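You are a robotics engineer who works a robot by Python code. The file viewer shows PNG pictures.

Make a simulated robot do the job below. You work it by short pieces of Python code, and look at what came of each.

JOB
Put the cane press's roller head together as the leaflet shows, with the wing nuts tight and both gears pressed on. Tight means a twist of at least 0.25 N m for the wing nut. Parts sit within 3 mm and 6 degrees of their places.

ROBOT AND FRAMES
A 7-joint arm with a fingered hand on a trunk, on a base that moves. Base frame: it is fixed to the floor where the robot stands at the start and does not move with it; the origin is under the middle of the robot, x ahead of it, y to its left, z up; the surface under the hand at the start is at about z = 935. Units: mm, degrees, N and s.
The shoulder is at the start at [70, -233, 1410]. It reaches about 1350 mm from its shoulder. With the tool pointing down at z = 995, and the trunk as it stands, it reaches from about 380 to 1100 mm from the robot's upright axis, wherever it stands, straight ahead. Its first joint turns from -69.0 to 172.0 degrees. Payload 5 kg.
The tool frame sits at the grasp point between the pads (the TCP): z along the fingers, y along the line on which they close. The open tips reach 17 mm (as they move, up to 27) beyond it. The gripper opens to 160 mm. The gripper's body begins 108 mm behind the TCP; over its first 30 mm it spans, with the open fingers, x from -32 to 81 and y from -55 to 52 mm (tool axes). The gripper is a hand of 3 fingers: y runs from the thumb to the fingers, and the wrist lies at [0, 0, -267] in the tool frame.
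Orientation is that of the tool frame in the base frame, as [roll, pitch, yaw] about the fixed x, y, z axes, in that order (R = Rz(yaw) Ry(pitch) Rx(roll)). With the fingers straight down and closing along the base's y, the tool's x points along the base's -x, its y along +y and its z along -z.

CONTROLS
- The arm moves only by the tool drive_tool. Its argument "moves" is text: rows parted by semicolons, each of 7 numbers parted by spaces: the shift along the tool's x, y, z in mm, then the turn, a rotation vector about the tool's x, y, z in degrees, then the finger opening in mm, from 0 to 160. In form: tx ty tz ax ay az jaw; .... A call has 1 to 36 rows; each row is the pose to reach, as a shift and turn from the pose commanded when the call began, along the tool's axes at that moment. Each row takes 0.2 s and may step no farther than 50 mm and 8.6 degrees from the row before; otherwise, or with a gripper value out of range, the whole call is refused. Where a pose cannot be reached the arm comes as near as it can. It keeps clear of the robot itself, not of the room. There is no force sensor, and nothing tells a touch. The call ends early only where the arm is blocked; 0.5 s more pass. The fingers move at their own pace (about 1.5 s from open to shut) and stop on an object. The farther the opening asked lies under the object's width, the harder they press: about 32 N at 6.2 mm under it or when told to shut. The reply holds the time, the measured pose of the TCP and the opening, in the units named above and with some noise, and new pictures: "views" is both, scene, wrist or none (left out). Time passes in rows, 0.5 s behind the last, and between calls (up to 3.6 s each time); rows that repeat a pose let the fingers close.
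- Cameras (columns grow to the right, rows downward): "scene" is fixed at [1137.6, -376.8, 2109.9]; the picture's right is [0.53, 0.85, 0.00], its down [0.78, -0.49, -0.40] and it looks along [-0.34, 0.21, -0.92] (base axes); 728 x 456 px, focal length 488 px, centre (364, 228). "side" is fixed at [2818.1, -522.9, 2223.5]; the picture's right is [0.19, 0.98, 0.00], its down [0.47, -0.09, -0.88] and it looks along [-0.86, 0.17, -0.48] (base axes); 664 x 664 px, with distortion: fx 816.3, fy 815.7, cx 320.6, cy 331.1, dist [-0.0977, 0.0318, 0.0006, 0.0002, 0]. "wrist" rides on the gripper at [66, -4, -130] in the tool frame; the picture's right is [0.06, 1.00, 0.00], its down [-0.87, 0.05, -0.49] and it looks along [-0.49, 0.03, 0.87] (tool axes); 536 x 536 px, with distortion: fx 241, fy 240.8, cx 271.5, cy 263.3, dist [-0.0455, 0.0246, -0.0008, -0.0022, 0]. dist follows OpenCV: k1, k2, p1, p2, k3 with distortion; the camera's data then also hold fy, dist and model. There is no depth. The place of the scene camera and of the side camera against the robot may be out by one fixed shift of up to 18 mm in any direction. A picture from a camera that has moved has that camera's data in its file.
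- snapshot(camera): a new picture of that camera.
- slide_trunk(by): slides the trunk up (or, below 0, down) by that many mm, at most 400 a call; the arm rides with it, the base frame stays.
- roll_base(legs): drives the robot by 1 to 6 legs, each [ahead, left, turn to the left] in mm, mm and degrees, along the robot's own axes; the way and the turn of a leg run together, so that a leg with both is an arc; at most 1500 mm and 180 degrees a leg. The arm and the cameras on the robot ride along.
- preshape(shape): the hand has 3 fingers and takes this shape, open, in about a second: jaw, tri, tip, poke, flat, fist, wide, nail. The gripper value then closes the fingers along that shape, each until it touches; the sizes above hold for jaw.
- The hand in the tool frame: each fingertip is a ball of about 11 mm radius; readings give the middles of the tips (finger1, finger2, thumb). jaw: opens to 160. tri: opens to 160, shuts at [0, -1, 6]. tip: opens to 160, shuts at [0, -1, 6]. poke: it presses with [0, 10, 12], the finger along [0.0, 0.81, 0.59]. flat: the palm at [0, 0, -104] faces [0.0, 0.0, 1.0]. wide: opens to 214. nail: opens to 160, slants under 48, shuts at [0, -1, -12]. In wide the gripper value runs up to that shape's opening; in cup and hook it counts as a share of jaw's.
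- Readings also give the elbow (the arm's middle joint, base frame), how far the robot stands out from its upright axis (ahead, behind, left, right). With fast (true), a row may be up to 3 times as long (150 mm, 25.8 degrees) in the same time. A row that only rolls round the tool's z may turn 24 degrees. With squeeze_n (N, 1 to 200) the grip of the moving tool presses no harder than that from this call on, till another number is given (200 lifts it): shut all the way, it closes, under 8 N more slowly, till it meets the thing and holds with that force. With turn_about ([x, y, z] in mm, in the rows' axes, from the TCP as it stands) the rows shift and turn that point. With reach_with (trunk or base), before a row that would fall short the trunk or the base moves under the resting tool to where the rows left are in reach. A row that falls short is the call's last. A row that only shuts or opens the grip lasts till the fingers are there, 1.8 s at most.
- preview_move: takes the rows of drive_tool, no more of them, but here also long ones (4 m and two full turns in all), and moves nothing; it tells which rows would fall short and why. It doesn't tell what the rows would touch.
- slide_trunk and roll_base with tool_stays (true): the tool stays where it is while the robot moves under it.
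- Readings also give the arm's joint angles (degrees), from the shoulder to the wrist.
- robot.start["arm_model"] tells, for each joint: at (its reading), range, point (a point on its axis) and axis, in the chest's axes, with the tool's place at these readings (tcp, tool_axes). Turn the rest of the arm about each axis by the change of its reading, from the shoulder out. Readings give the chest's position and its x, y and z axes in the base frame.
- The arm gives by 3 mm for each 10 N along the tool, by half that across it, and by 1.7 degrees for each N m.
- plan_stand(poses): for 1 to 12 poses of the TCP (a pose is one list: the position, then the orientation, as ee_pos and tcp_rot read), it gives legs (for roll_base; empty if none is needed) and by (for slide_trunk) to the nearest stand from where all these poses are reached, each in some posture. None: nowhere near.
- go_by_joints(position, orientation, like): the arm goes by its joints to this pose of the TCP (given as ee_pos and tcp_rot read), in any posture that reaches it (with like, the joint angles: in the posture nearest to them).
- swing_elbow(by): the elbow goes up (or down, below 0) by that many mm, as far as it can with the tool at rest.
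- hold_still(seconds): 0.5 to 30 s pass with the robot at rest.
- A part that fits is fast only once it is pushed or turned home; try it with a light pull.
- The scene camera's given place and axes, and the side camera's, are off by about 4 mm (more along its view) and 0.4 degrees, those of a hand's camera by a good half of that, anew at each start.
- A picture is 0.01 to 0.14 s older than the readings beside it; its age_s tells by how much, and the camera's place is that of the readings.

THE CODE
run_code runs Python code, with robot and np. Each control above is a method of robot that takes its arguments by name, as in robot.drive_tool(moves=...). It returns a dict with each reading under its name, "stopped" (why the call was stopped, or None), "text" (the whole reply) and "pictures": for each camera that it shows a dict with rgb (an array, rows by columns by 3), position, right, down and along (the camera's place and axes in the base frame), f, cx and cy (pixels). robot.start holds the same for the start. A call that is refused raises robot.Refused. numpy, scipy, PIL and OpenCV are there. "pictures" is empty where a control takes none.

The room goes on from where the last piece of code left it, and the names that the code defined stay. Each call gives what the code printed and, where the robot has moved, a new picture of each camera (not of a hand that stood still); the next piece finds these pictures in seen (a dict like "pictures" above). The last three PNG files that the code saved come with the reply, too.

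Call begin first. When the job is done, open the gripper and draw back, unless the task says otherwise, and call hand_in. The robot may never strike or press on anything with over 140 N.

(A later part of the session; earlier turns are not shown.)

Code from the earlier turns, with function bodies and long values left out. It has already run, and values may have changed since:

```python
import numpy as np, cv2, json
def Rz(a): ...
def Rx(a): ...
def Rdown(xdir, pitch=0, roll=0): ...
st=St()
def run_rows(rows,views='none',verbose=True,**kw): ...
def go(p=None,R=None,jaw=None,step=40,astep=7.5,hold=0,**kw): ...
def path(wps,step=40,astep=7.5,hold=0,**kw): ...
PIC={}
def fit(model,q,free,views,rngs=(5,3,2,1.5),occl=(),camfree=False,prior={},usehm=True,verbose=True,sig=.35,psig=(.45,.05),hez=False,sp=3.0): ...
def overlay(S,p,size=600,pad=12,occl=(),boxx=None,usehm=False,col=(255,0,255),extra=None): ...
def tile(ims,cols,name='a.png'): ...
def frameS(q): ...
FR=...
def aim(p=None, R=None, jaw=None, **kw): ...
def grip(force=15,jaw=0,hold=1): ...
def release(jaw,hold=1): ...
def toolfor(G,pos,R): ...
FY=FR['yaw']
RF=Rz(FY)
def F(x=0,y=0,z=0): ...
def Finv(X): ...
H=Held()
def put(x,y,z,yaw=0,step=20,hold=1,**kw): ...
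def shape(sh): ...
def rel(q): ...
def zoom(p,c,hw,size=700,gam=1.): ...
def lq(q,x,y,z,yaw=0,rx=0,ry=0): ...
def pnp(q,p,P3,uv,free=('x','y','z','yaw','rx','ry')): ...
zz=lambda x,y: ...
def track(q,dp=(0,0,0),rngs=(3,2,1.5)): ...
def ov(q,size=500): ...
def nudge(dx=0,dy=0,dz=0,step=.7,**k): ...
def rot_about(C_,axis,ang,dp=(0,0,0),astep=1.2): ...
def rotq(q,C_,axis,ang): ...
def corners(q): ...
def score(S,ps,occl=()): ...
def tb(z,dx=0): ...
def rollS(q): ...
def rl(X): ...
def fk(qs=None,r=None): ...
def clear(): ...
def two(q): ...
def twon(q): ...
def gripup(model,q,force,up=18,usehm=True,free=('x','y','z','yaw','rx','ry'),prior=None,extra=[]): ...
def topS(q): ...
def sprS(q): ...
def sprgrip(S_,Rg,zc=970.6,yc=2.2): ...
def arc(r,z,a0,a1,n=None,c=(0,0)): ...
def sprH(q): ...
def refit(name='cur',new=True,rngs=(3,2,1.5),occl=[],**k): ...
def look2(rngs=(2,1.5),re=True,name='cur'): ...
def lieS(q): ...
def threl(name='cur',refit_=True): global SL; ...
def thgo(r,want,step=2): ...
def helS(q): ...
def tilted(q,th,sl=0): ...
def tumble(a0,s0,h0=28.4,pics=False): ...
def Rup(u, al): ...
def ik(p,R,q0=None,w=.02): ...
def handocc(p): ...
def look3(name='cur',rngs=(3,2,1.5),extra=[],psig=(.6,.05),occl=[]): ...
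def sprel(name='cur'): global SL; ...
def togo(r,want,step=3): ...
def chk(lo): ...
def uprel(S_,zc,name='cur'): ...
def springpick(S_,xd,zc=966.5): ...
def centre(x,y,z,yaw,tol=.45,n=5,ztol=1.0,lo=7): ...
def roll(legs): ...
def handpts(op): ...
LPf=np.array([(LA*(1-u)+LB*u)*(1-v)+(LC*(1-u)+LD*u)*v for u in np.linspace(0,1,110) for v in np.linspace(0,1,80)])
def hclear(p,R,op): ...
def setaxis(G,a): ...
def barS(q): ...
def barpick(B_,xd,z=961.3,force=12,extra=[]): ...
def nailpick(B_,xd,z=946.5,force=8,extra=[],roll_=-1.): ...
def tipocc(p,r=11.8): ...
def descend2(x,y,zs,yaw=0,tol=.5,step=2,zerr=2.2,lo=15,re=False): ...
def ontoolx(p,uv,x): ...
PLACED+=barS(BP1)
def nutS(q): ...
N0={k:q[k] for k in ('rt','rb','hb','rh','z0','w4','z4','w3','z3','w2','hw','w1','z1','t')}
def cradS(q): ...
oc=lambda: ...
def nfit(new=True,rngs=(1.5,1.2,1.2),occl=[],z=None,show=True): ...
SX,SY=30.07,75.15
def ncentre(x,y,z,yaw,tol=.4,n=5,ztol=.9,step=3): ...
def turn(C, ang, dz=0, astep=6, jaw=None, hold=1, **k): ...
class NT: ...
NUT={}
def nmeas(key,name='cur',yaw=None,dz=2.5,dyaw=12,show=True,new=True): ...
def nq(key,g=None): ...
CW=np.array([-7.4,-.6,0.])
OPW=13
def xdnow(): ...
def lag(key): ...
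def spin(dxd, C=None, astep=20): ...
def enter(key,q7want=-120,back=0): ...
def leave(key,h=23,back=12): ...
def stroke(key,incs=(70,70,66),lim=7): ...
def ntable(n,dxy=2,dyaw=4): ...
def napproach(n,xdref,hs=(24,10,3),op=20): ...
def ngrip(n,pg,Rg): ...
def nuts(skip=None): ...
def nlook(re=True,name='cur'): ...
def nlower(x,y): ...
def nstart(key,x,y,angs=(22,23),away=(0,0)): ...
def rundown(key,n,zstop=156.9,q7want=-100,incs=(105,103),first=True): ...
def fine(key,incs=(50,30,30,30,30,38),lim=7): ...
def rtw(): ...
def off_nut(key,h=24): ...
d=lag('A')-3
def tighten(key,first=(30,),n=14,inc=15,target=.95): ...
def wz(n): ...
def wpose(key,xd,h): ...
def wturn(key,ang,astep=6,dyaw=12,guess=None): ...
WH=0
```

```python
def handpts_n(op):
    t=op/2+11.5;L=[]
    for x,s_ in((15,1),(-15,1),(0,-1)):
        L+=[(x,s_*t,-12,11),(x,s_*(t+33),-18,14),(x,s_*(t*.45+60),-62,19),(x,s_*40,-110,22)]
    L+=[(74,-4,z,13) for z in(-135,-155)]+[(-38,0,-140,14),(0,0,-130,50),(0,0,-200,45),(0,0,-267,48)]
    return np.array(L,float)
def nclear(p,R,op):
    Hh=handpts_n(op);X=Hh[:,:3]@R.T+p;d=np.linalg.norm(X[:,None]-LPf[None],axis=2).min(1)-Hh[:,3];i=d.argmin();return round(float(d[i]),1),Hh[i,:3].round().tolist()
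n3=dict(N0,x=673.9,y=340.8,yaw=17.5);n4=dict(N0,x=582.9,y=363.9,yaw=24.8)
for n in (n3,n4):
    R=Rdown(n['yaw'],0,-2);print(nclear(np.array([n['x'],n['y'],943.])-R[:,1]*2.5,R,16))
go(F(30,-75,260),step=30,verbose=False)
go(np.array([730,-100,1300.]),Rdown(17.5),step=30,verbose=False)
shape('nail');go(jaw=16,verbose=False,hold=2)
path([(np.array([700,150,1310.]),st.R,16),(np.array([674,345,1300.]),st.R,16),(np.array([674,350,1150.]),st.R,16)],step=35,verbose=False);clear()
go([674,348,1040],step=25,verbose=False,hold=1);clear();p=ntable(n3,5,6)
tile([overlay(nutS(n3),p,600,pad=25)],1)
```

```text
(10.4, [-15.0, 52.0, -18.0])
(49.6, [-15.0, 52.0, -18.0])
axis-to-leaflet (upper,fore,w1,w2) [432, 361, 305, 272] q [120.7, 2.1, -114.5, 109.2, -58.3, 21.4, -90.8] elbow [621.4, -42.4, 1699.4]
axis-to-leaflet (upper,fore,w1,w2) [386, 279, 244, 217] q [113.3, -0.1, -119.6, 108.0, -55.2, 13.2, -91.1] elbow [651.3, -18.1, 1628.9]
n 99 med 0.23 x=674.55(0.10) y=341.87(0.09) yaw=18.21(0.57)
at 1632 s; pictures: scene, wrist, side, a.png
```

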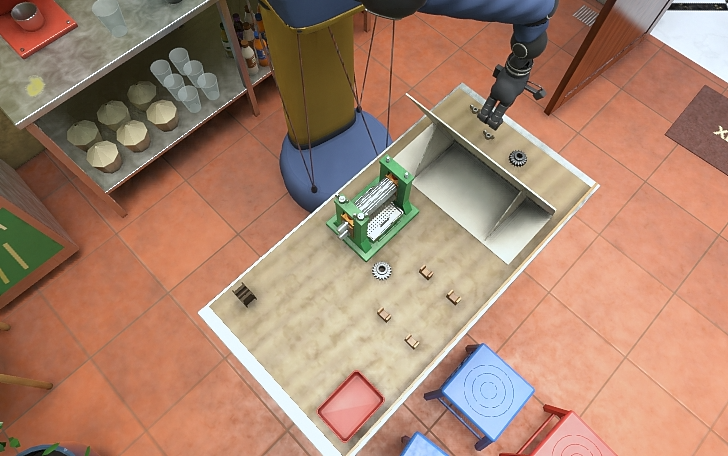

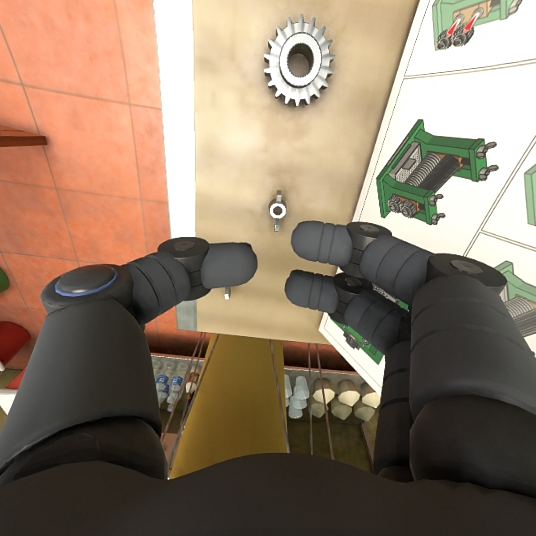

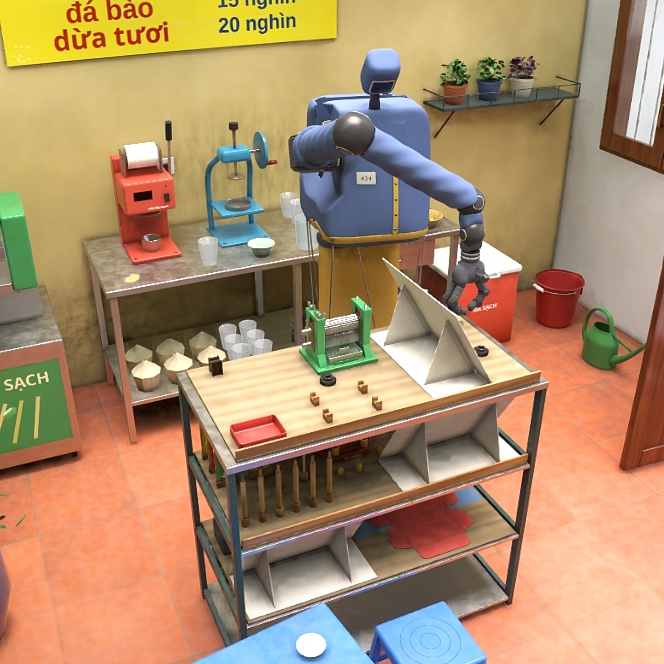

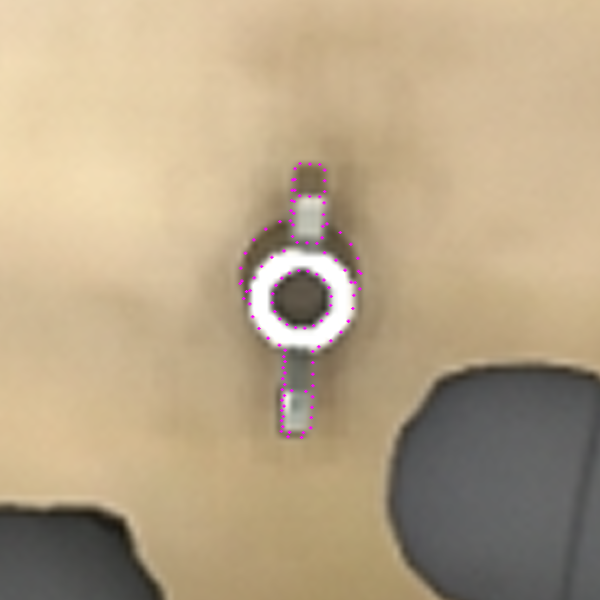

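```python
PIC['g2a']=PIC['cur']
pg,Rg=napproach(n3,17.5,op=17.5);print(nclear(pg,Rg,17.5),st.last['fingertips']);PIC['g2b']=PIC['cur']
ngrip(n3,pg,Rg)
```

```text
n 111 med 0.30 x=675.29(0.08) y=341.48(0.06) yaw=17.52(0.40) 
  h 24 err(tool) [ 1.76 -0.86  1.77]
n 110 med 0.23 x=674.57(0.08) y=341.83(0.06) yaw=17.56(0.38) 
  h 24 err(tool) [-0.18 -0.6  -0.2 ]
n 117 med 0.28 x=674.48(0.08) y=342.18(0.06) yaw=17.60(0.30) 
  h 10 err(tool) [ 0.34  0.22 -1.07]
n 118 med 0.39 x=675.20(0.09) y=341.69(0.06) yaw=17.45(0.31) 
  h 3 err(tool) [-1.1  -0.28  1.16]
n 127 med 0.34 x=674.79(0.08) y=342.37(0.06) yaw=17.61(0.30) 
  h 3 err(tool) [0.63 1.37 0.05]
n 119 med 0.38 x=675.00(0.09) y=341.74(0.06) yaw=17.34(0.32) 
  h 3 err(tool) [ 0.2  -1.41 -0.73]
(9.9, [-15.0, 53.0, -18.0]) [[15.0, 20.2, -11.6], [-15.6, 19.5, -11.4], [0.2, -19.9, -13.1]]
n 120 med 0.35 x=674.87(0.08) y=342.00(0.06) yaw=17.63(0.28) 
pressed: tcp [673.99 343.58 942.26] cmd 941.8099766302768 tips above table [7.49 7.2  8.15]
grip: open 8.2 tips [ 15.2  13.  -11.8 -15.3  12.4 -11.7  -0.2 -17.3 -13.4] pos err [1.6  0.56 0.19]
tcp z 941.8286896907377
 G [-1.22  1.37 -3.6 ] yaw 0.6 rx 1.1 ry -1.0 open 6.8
 G [-1.24  1.37 -3.6 ] yaw 0.6 rx 1.1 ry -1.0 open 6.8
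 G [-0.96  1.41 -3.6 ] yaw 1.5 rx 0.5 ry 0.8 open 5.9
at 1643 s; pictures: scene, wrist, side, a.png
```

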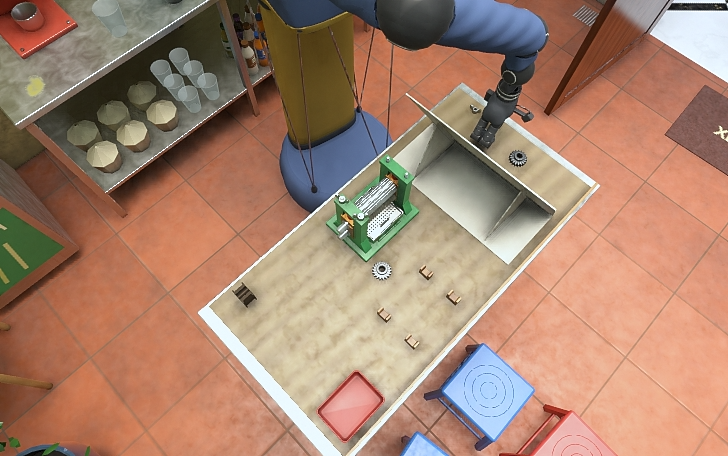

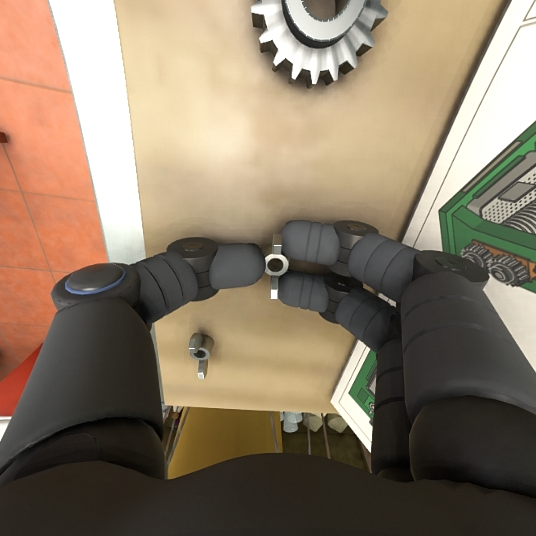

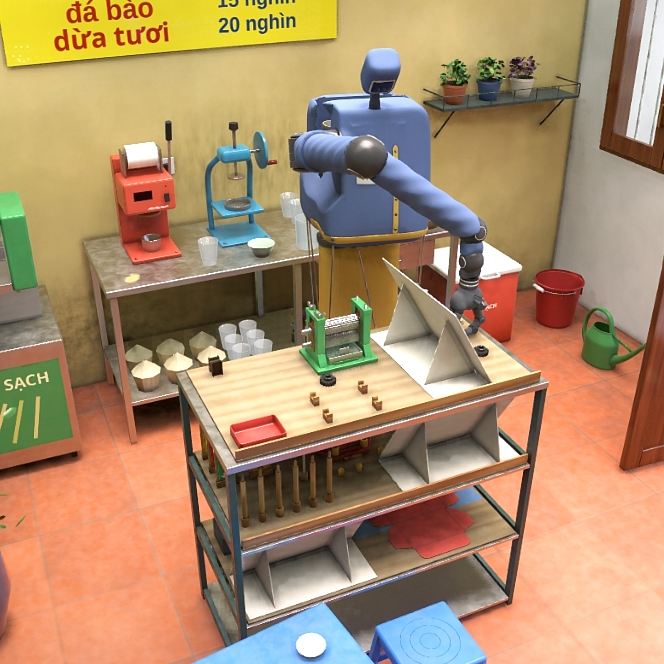

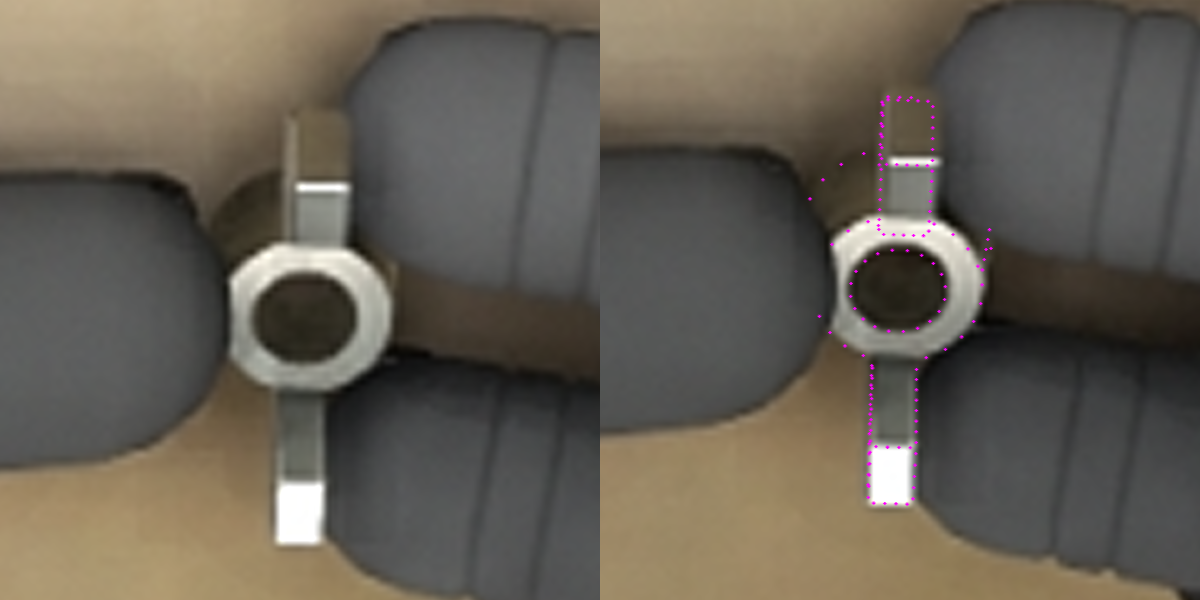

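```python
def ncarry(x,y):
    pe,Re=toolfor(H.G,F(x,y,195),Rz(FY+180));oy=RF@np.array([0,-22.,0])
    way=[(st.p+[5,5,35],st.R,0),(np.array([680,335,1120.]),st.R,0),(np.array([690,280,1285.]),Re,0),(np.array([700,120,1290.]),Re,0),(np.array([pe[0],pe[1],1285])+oy,Re,0),(pe+oy+[0,0,12],Re,0),(pe,Re,0)]
    cl=[nclear(p,R,5)[0] for p,R,_ in way]+[nclear(pe-[0,0,34],Re,18)[0]];print(cl);assert min(cl)>12
    path(way[:1],step=10,verbose=False);chk(3)
    path(way[1:],step=25,astep=6,verbose=False,hold=1);chk(3)
    nlook();put(x,y,180,180,step=8);nlook();print(ncentre(x,y,172,180))
    tile([overlay(frameS(FR)+H.model(H.q)+nuts(),'cur',900,occl=PLACED+handocc(PIC['cur']),pad=10)],1)
ncarry(SX,SY)
```

```text
[38.0, 93.4, 126.3, 77.0, 112.8, 54.0, 31.1, 38.8]
 nut [ 29.37  74.57 192.48] yaw 178.6 tilt [-0.06  0.55] | G [-0.38  1.7 ] Gtilt [-0.86 -0.87] off [-1.26 -0.29 -2.51] open 4.8
 nut [ 29.98  74.21 180.52] yaw -179.9 tilt [ 1.62 -0.19] | G [-0.46  1.7 ] Gtilt [ 0.67 -0.91] off [-1.29 -1.21 -1.98] open 4.8
 nut [ 29.94  75.23 171.4 ] yaw -179.9 tilt [ 0.19 -0.32] | G [-0.51  1.67] Gtilt [ 0.67 -0.78] off [-1.39 -1.15 -2.58] open 4.8
True
at 1655 s; pictures: scene, wrist, side, a.png
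```

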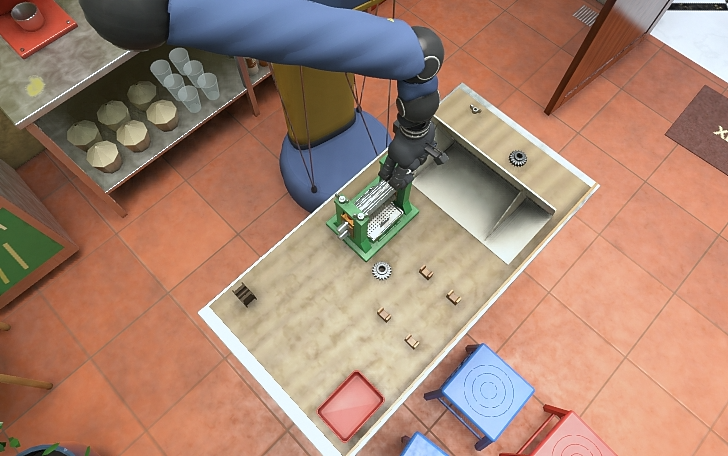

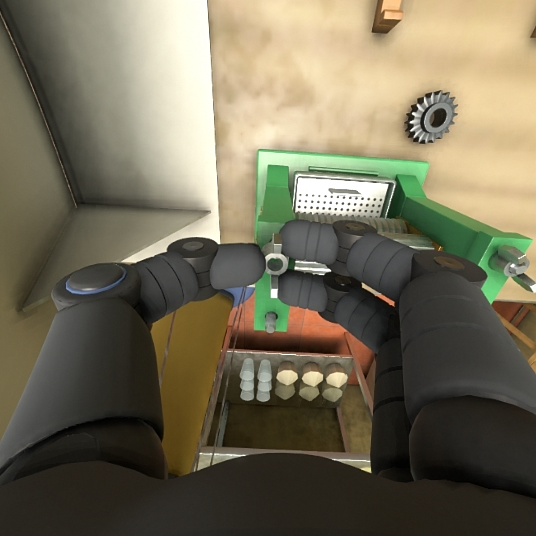

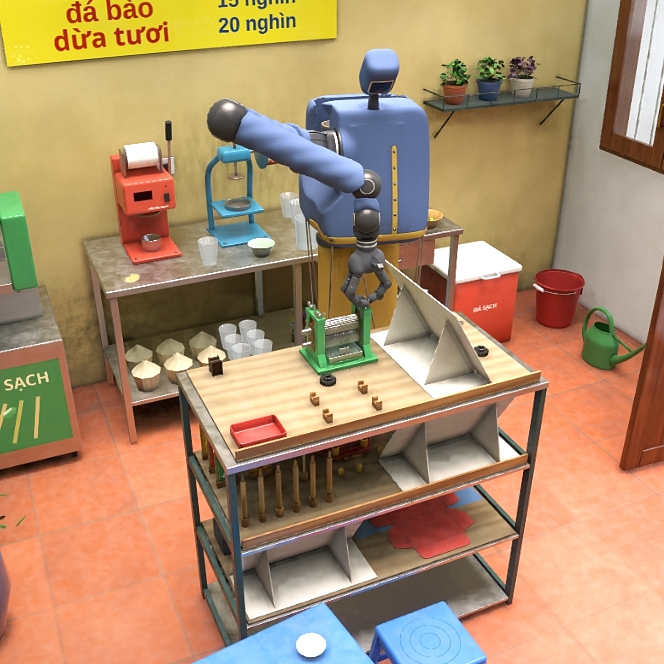

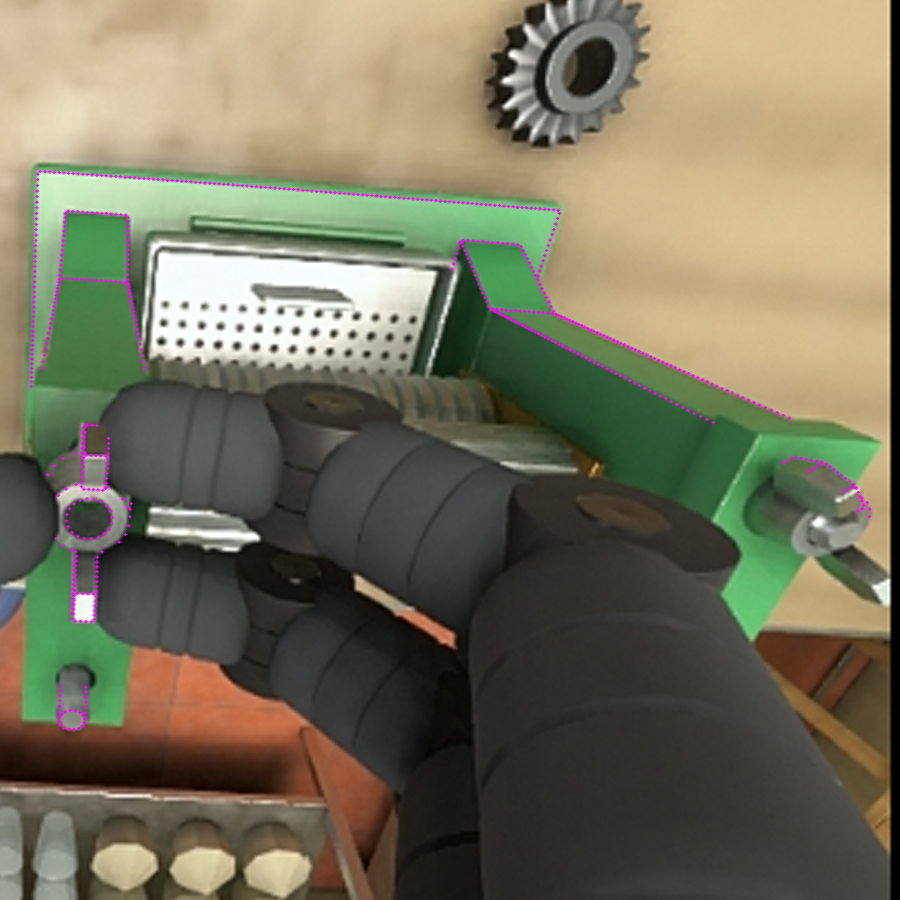

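```python
nlower(SX,SY)
for xd in range(0,360,30):
    R=Rdown(xd);print(xd,[hclear(F(x,SY,z)-R@CW,R,19)[0] for x in(SX,-SX) for z in(175,204)],end='; ')
```

```text
nut [ 29.63  75.01 169.93] yaw -179.9 tilt [ 0.01 -0.37] | G [-0.48  1.65] Gtilt [ 0.64 -0.73] off [-1.72 -1.38 -2.05] open 4.8
 nut [ 29.45  75.72 169.05] yaw -179.9 tilt [ 0.1  -0.34] | G [-0.5   1.64] Gtilt [ 0.69 -0.75] off [-2.15 -0.77 -1.43] open 4.8
 nut [ 29.81  74.66 167.24] yaw -179.9 tilt [ 0.04 -0.36] | G [-0.48  1.64] Gtilt [ 0.62 -0.72] off [-2.16 -1.49 -1.74] open 4.8
 nut [ 29.61  75.13 165.73] yaw -179.8 tilt [ 0.06 -0.47] | G [-0.51  1.63] Gtilt [ 0.64 -0.64] off [-2.49 -1.32 -1.25] open 4.8
 nut [ 30.11  75.19 163.28] yaw -180.0 tilt [0.51 0.46] | G [-0.78  1.74] Gtilt [ 1.12 -1.55] off [-2.   -1.17 -1.7 ] open 5.2
 nut [ 29.92  74.97 162.56] yaw 177.9 tilt [-0.43  5.16] | G [-0.77  2.28] Gtilt [ 0.19 -6.24] off [-2.17 -0.82 -0.9 ] open 4.4
held at 162.56449285552696
0 [np.float64(32.9), np.float64(27.2), np.float64(32.6), np.float64(26.9)]; 30 [np.float64(30.7), np.float64(24.8), np.float64(30.4), np.float64(24.4)]; 60 [np.float64(46.4), np.float64(42.0), np.float64(46.0), np.float64(41.6)]; 90 [np.float64(54.2), np.float64(74.3), np.float64(54.0), np.float64(74.7)]; 120 [np.float64(56.0), np.float64(54.8), np.float64(55.8), np.float64(54.4)]; 150 [np.float64(33.2), np.float64(27.6), np.float64(32.9), np.float64(27.3)]; 180 [np.float64(26.0), np.float64(19.5), np.float64(25.7), np.float64(19.0)]; 210 [np.float64(29.6), np.float64(23.6), np.float64(29.3), np.float64(23.2)]; 240 [np.float64(45.5), np.float64(41.0), np.float64(45.1), np.float64(40.6)]; 270 [np.float64(76.8), np.float64(73.8), np.float64(77.3), np.float64(74.4)]; 300 [np.float64(84.5), np.float64(83.6), np.float64(84.2), np.float64(83.2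)]; 330 [np.float64(52.7), np.float64(48.8), np.float64(52.3), np.float64(48.4)];
at 1660 s; pictures: scene, wrist, side, a.png
```

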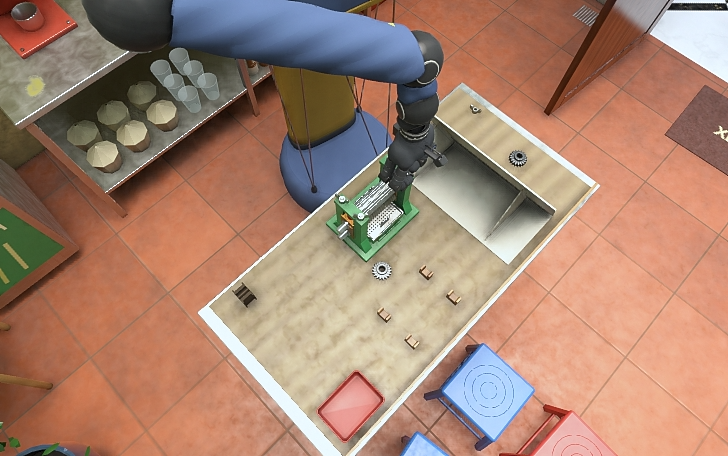

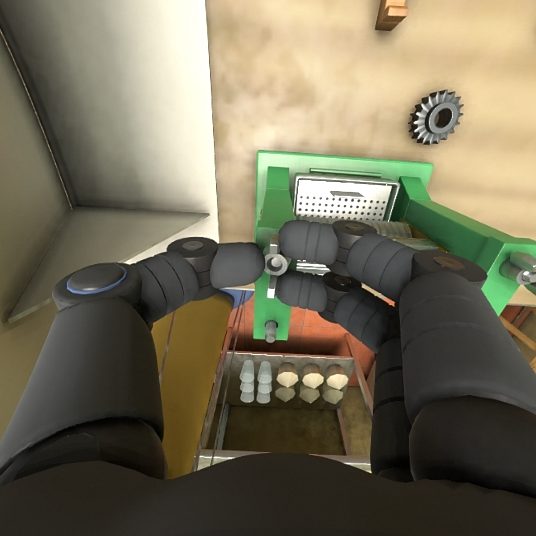

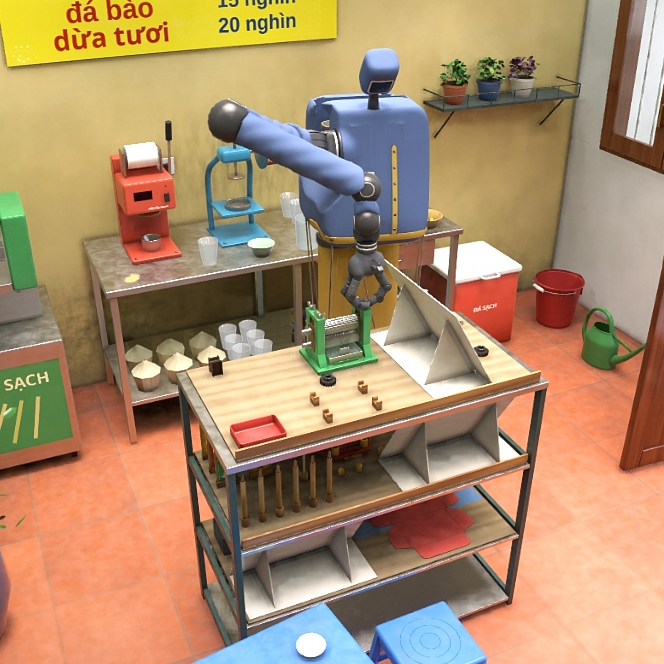

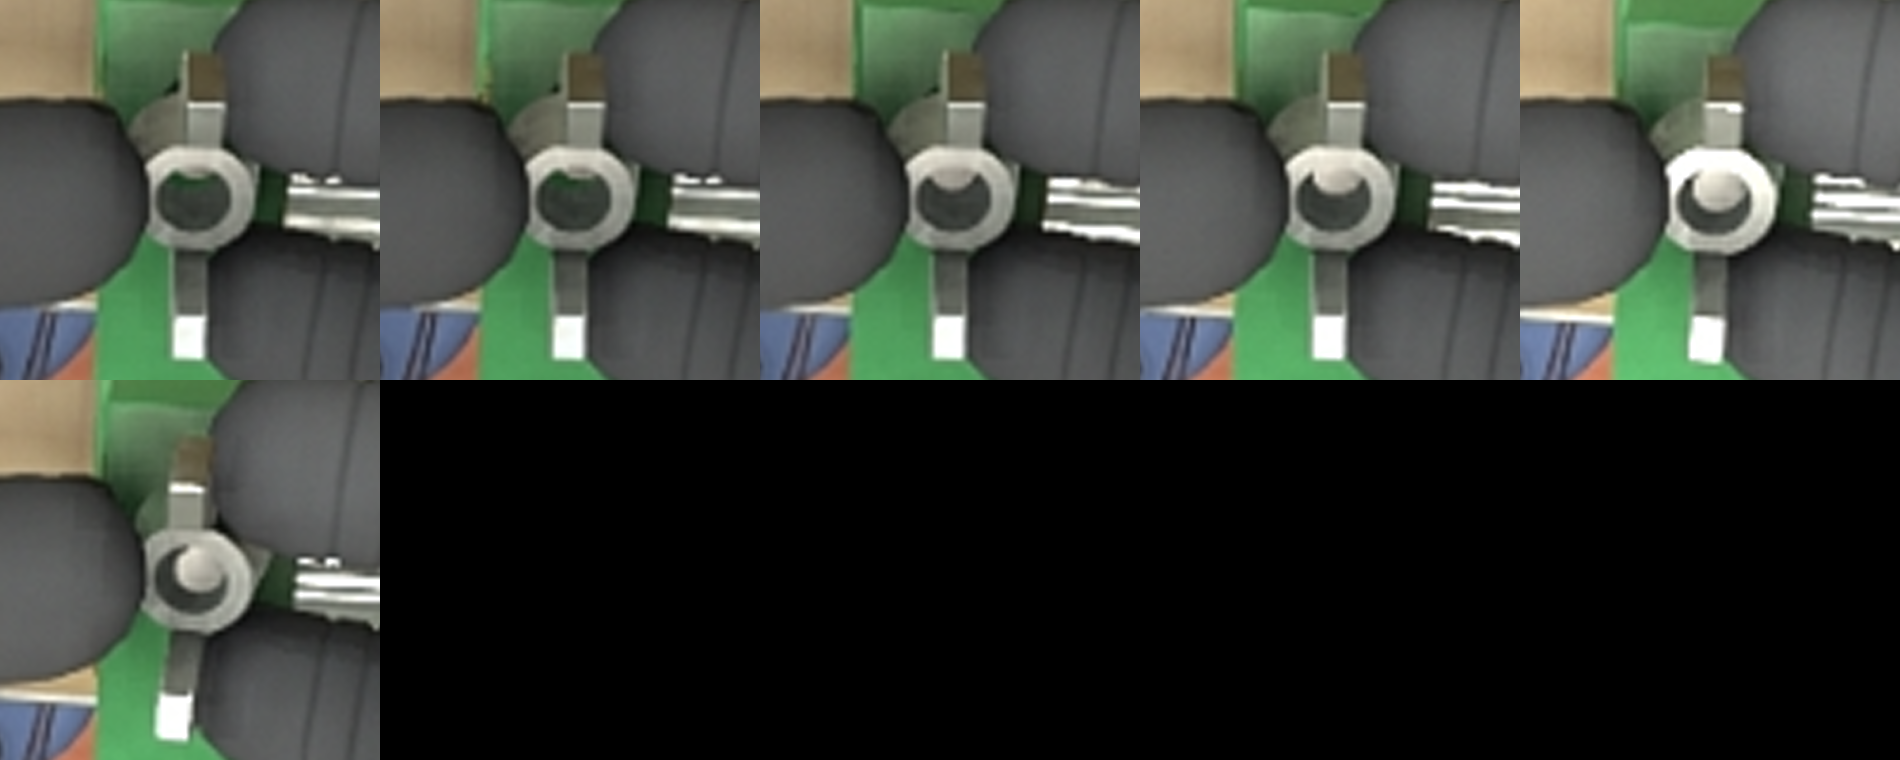

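```python
release(18,hold=3);H.model=None
NUT['C']=dict(x=SX,y=SY,z=161.4,yaw=178.)
nmeas('C');p=PIC['cur']
g=fit(nutS,dict(nq('C'),rx=0,ry=0),['x','y','z','yaw','rx','ry'],[p],rngs=(2,1.5,1.2),usehm=False,sp=.7,occl=tipocc(p),prior=dict(x=.5,y=.5,z=1,rx=5,ry=3));print(Finv([g['x'],g['y'],g['z']]))
tile([nmeas.im,zoom('cur',(274,262),40,450)],2)
```

```text
release: open 16.8
 nut C z 161.43 yaw 181.3 d -0.03 -0.23 score 5.82 off [-1.73 -1.29 -1.38] q7 -112.4
n 282 med 0.27 x=726.89(0.31) y=6.30(0.11) z=1122.47(0.41) yaw=193.90(0.16) rx=0.58(0.32) ry=0.59(0.45) 
[ 30.18  74.77 161.51]
at 1662 s; pictures: scene, wrist, side, a.png
```

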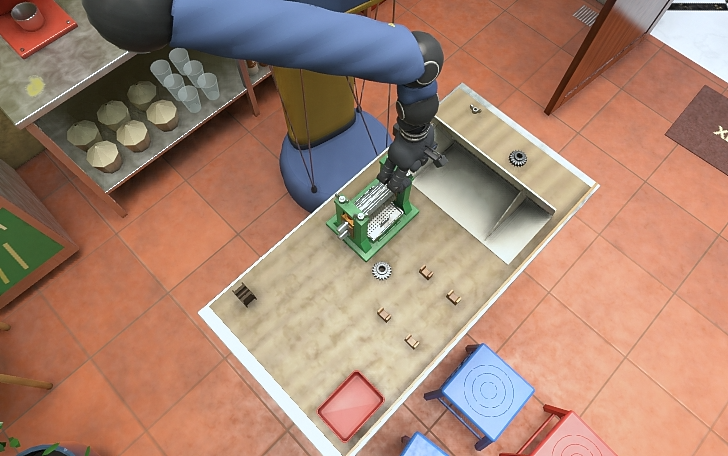

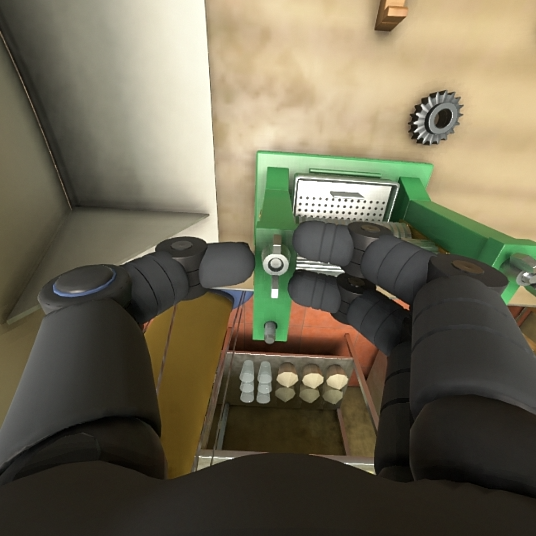

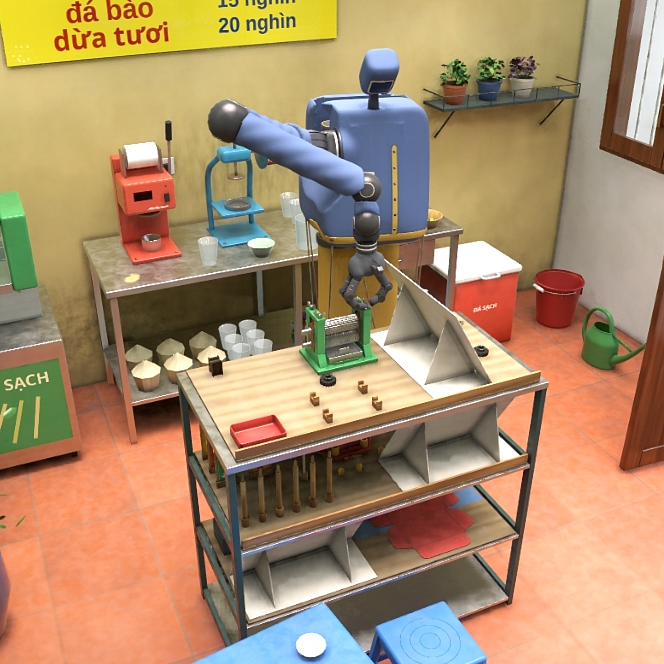

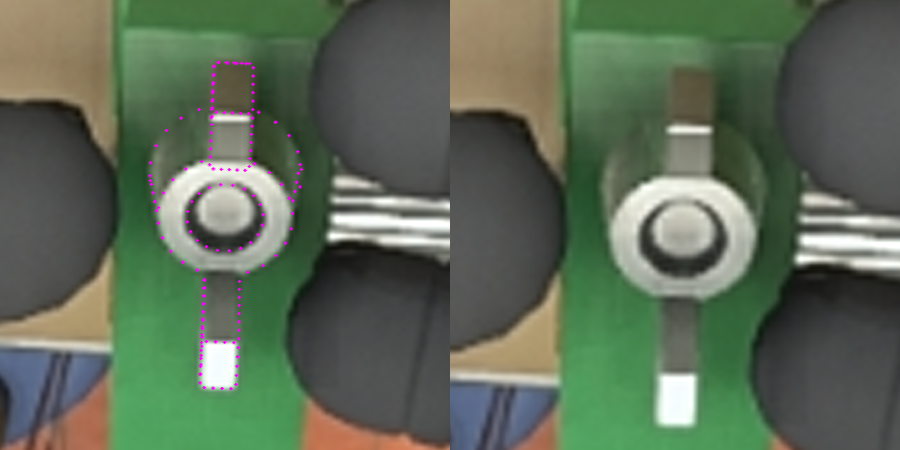

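```python
def nregrip(key):
    n=NUT[key];H.G=(np.array([0,1.4,-5.3]),np.diag([-1.,1,-1])@Rx(1.));H.gz=-5.3;H.dims=dict(N0)
    for i in range(3):
        put(n['x'],n['y'],n['z'],n['yaw'],step=2);nmeas(key,dyaw=3,show=False)
        e=(st.p+st.off-toolfor(H.G,F(n['x'],n['y'],n['z']),Rz(FY+n['yaw']))[0])@RF;print(e)
        if np.abs(e).max()<.7: break
    grip(5);del NUT[key];H.model=nutS;nlook()
nregrip('C');nstart('C',SX,SY,angs=(22,23),away=(0,-60))
```

```text
[ 0.07  0.44 -0.55]
grip: open 5.8 tips [ 14.5  13.6 -12.5 -14.9  12.9 -10.9   0.3 -15.2 -12.9] pos err [-0.84  0.07  0.4 ]
 nut [ 29.57  74.82 161.03] yaw -178.7 tilt [0.38 0.29] | G [-0.65  2.27] Gtilt [ 0.38 -0.93] off [-1.61 -0.76 -1.79] open 5.8
 nut [ 29.63  75.06 160.83] yaw -178.7 tilt [0.39 0.3 ] | G [-0.65  2.27] Gtilt [ 0.38 -0.93] off [-1.55 -0.52 -0.99] open 5.4
 nut [ 29.28  75.21 160.66] yaw 159.4 tilt [ 0.6  -0.04] | G [-0.65  2.27] Gtilt [ 0.38 -0.93] off [-1.54 -0.72 -1.05] open 5.1
 nut [ 29.18  75.59 160.95] yaw 136.2 tilt [ 0.39 -0.12] | G [-0.65  2.27] Gtilt [ 0.38 -0.93] off [-1.38 -0.85 -0.66] open 5.1
release: open 16.4
 nut C z 160.95 yaw 138.9 d 0.11 0.05 score 6.10 off [-2.14 -1.38 -0.54] q7 -72.4
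at 1678 s; pictures: scene, wrist, side, a.png
```

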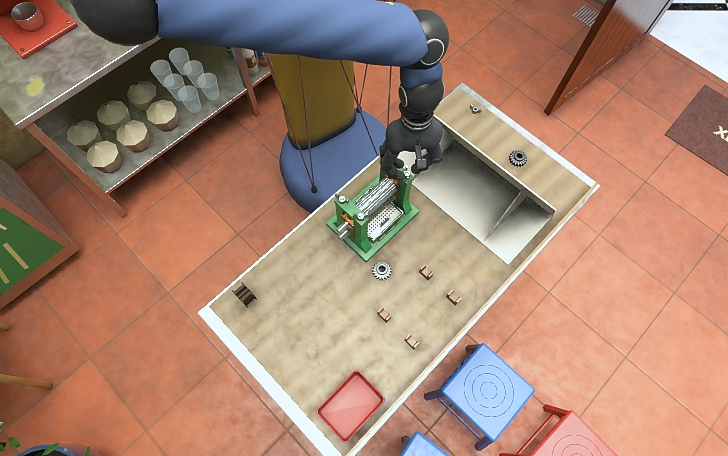

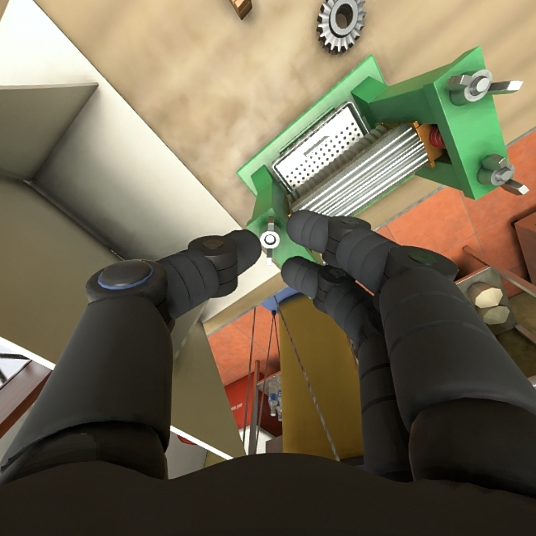

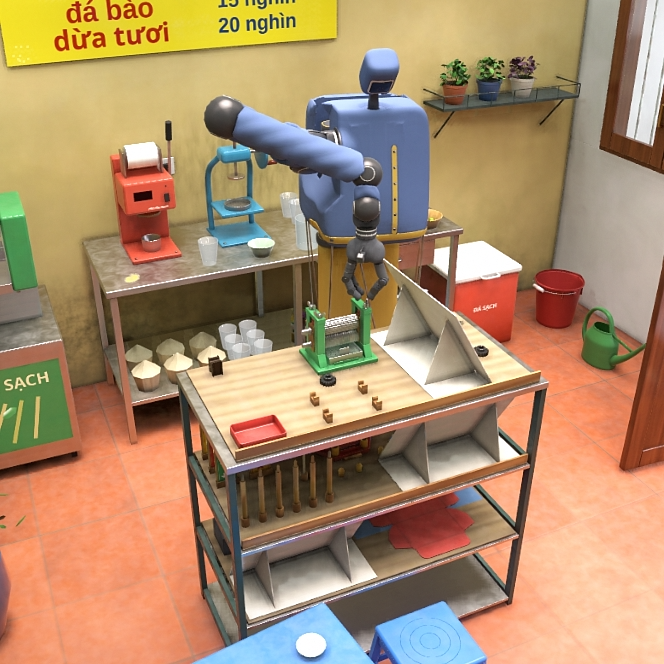

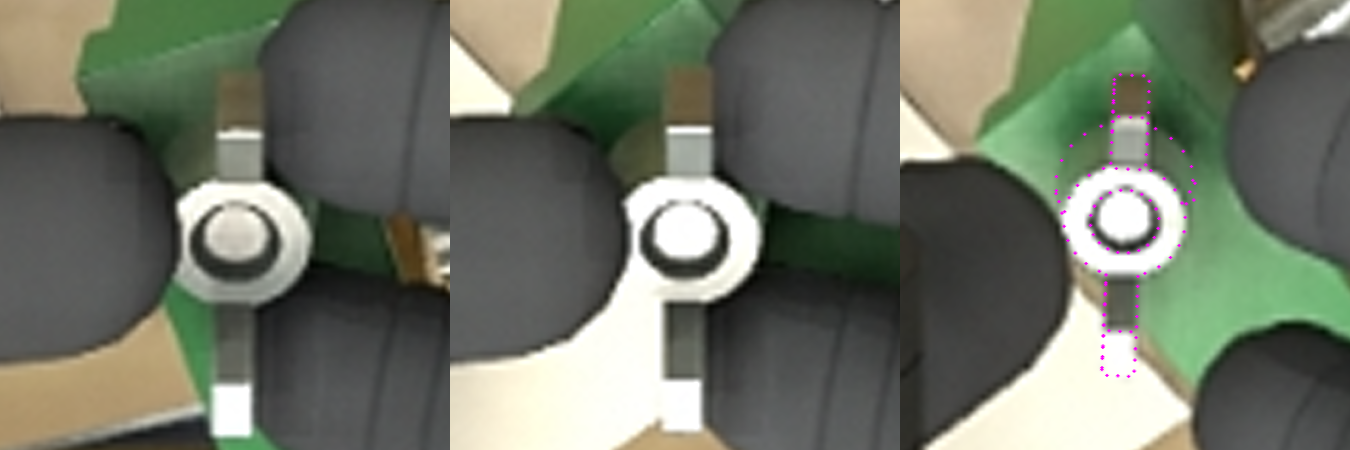

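```python
rundown('C',4,q7want=-80,incs=(70,70,68));print(rundown.log);tile([nmeas.im],1)
```

```text
C entered at z 161.08 yaw 138.8; after: sum 180 lag 3.3
C entered at z 160.18 yaw 139.2; after: sum 364 lag 0.1
C entered at z 159.70 yaw 135.4; after: sum 546 lag 2.4
C entered at z 159.23 yaw 134.2; after: sum 727 lag 2.8
 nut C z 159.23 yaw -405.8 d 0.03 -0.00 score 6.34 off [-2.52 -0.96 -1.65] q7 -66.7
 entered, error [-0.28 -0.42  0.28] lag -24.3
 hand +70 nut +43.1 (sum 589) z 159.94 lag 2.6 | twist -0.02 open 12.8 q7 2.8
 hand +70 nut +70.5 (sum 659) z 159.10 lag 2.1 | twist -0.22 open 13.5 q7 73.6
 hand +68 nut +67.4 (sum 727) z 158.80 lag 2.8 | twist -0.02 open 13.6 q7 141.7
at 1747 s; pictures: scene, wrist, side, a.png
```

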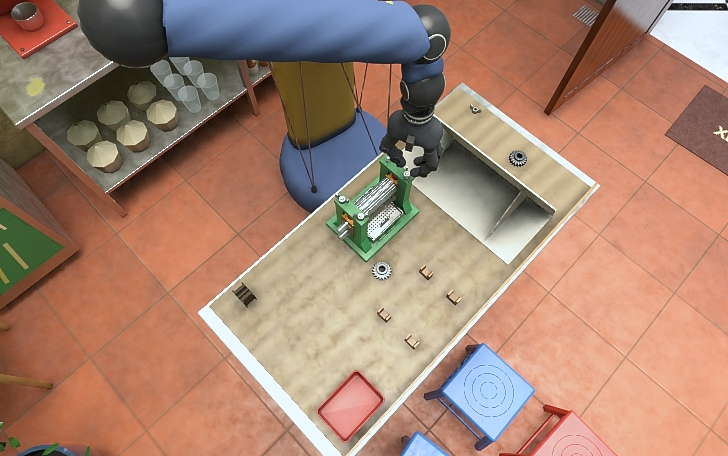

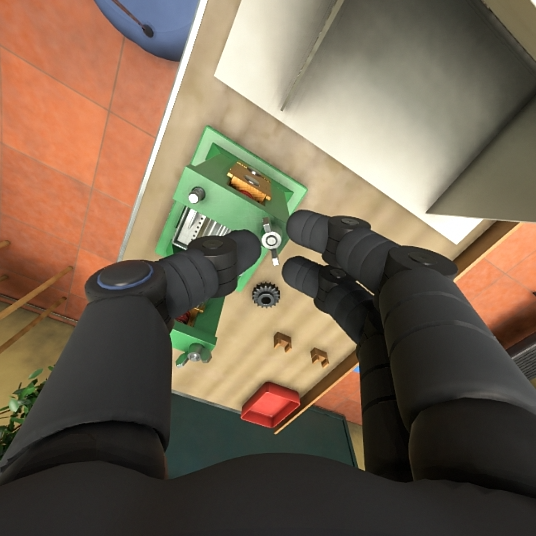

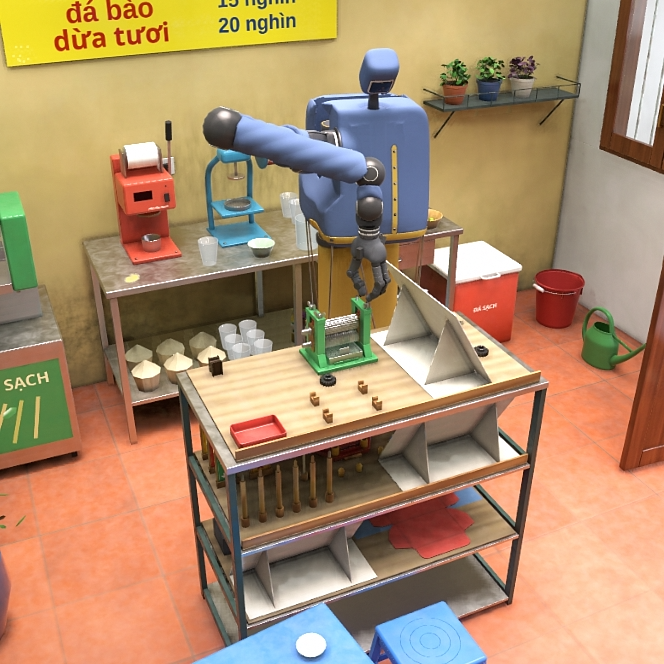

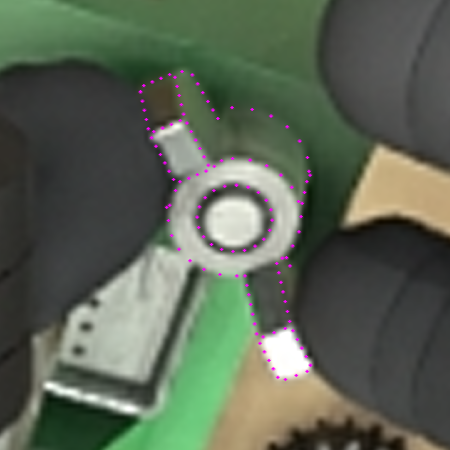

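```python
rundown('C',3,q7want=-80,incs=(70,70,66))
enter('C',-80);a=(NUT['C']['yaw']-90)%180+28;print(a);wturn('C',a/2);wturn('C',a/2);print(NUT['C']['yaw']%180);leave('C');tile([nmeas.im],1)
```

```text
C entered at z 158.75 yaw 133.7; after: sum 905 lag 2.8
C entered at z 158.03 yaw 135.7; after: sum 1082 lag 4.4
C entered at z 157.53 yaw 138.6; after: sum 1261 lag 3.4
 nut C z 156.78 yaw -1119.9 d 0.08 0.09 score 6.31 off [-2.   -1.33 -1.14] q7 -73.2
 nut C z 156.70 yaw -1119.8 d 0.13 0.10 score 6.09 off [-2.16 -1.92 -0.92] q7 -73.2
 entered, error [-0.16 -0.59  0.31] lag -24.9
78.17449123439133
 hand +39 nut +10.0 (sum 1271) z 157.60 lag 3.8 | twist 0.12 open 13.6 q7 -34.6
 hand +39 nut +39.8 (sum 1311) z 157.45 lag 3.5 | twist -0.30 open 13.7 q7 4.7
90.36170969673003
at 1815 s; pictures: scene, wrist, side, a.png
```

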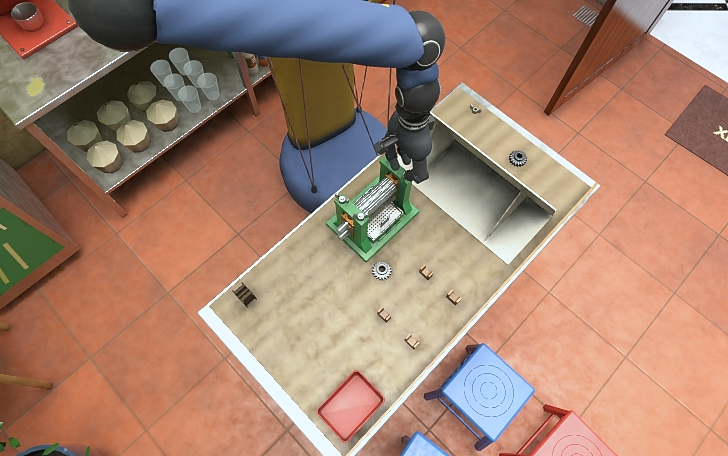

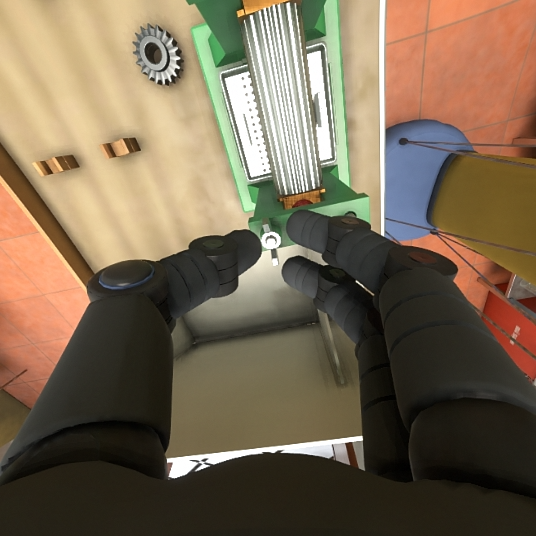

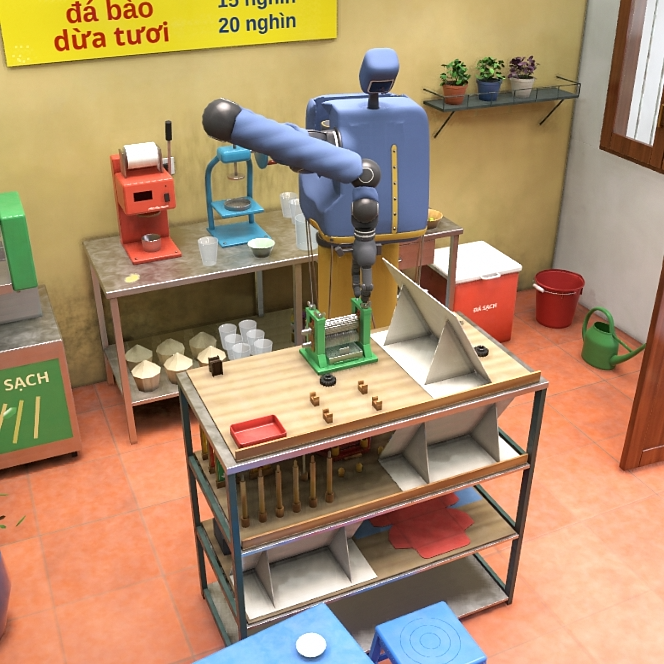

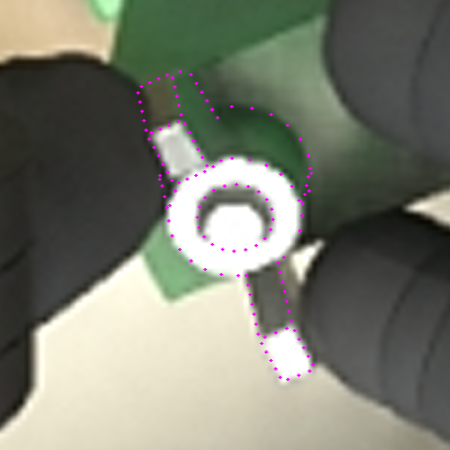

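```python
go(F(30,20,240),step=25,verbose=False)
go(np.array([700,-60,1300.]),Rdown(24.8),step=30,verbose=False)
shape('nail');go(jaw=20,verbose=False,hold=2)
path([(np.array([670,150,1310.]),st.R,20),(np.array([590,360,1300.]),st.R,20),(np.array([588,364,1150.]),st.R,20)],step=35,verbose=False);clear()
go([586,365,1030],step=25,verbose=False,hold=1);clear();p=ntable(n4,5,6)
pg,Rg=napproach(n4,24.8);clear()
tile([overlay(nutS(n4),'cur',600,pad=45)],1)
```

```text
axis-to-leaflet (upper,fore,w1,w2) [435, 380, 334, 304] q [121.9, 0.1, -110.4, 116.9, -58.0, 19.5, -88.1] elbow [614.7, -18.0, 1707.8]
axis-to-leaflet (upper,fore,w1,w2) [380, 295, 275, 248] q [113.6, -3.8, -117.5, 115.4, -54.5, 9.5, -88.3] elbow [649.1, 16.0, 1628.3]
n 100 med 0.20 x=583.37(0.09) y=364.58(0.08) yaw=24.99(0.51) 
n 110 med 0.31 x=584.17(0.08) y=364.43(0.07) yaw=24.86(0.41) 
  h 24 err(tool) [-0.08  0.8   0.15]
n 112 med 0.32 x=583.99(0.08) y=364.96(0.06) yaw=24.62(0.35) 
  h 10 err(tool) [ 0.55 -0.02 -0.28]
n 125 med 0.32 x=585.23(0.08) y=364.39(0.06) yaw=24.87(0.29) 
  h 3 err(tool) [0.59 0.24 0.24]
axis-to-leaflet (upper,fore,w1,w2) [334, 247, 243, 214] q [107.7, -8.0, -122.8, 112.1, -53.6, 4.0, -88.7] elbow [661.1, 54.5, 1573.5]
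at 1833 s; pictures: scene, wrist, side, a.png
```

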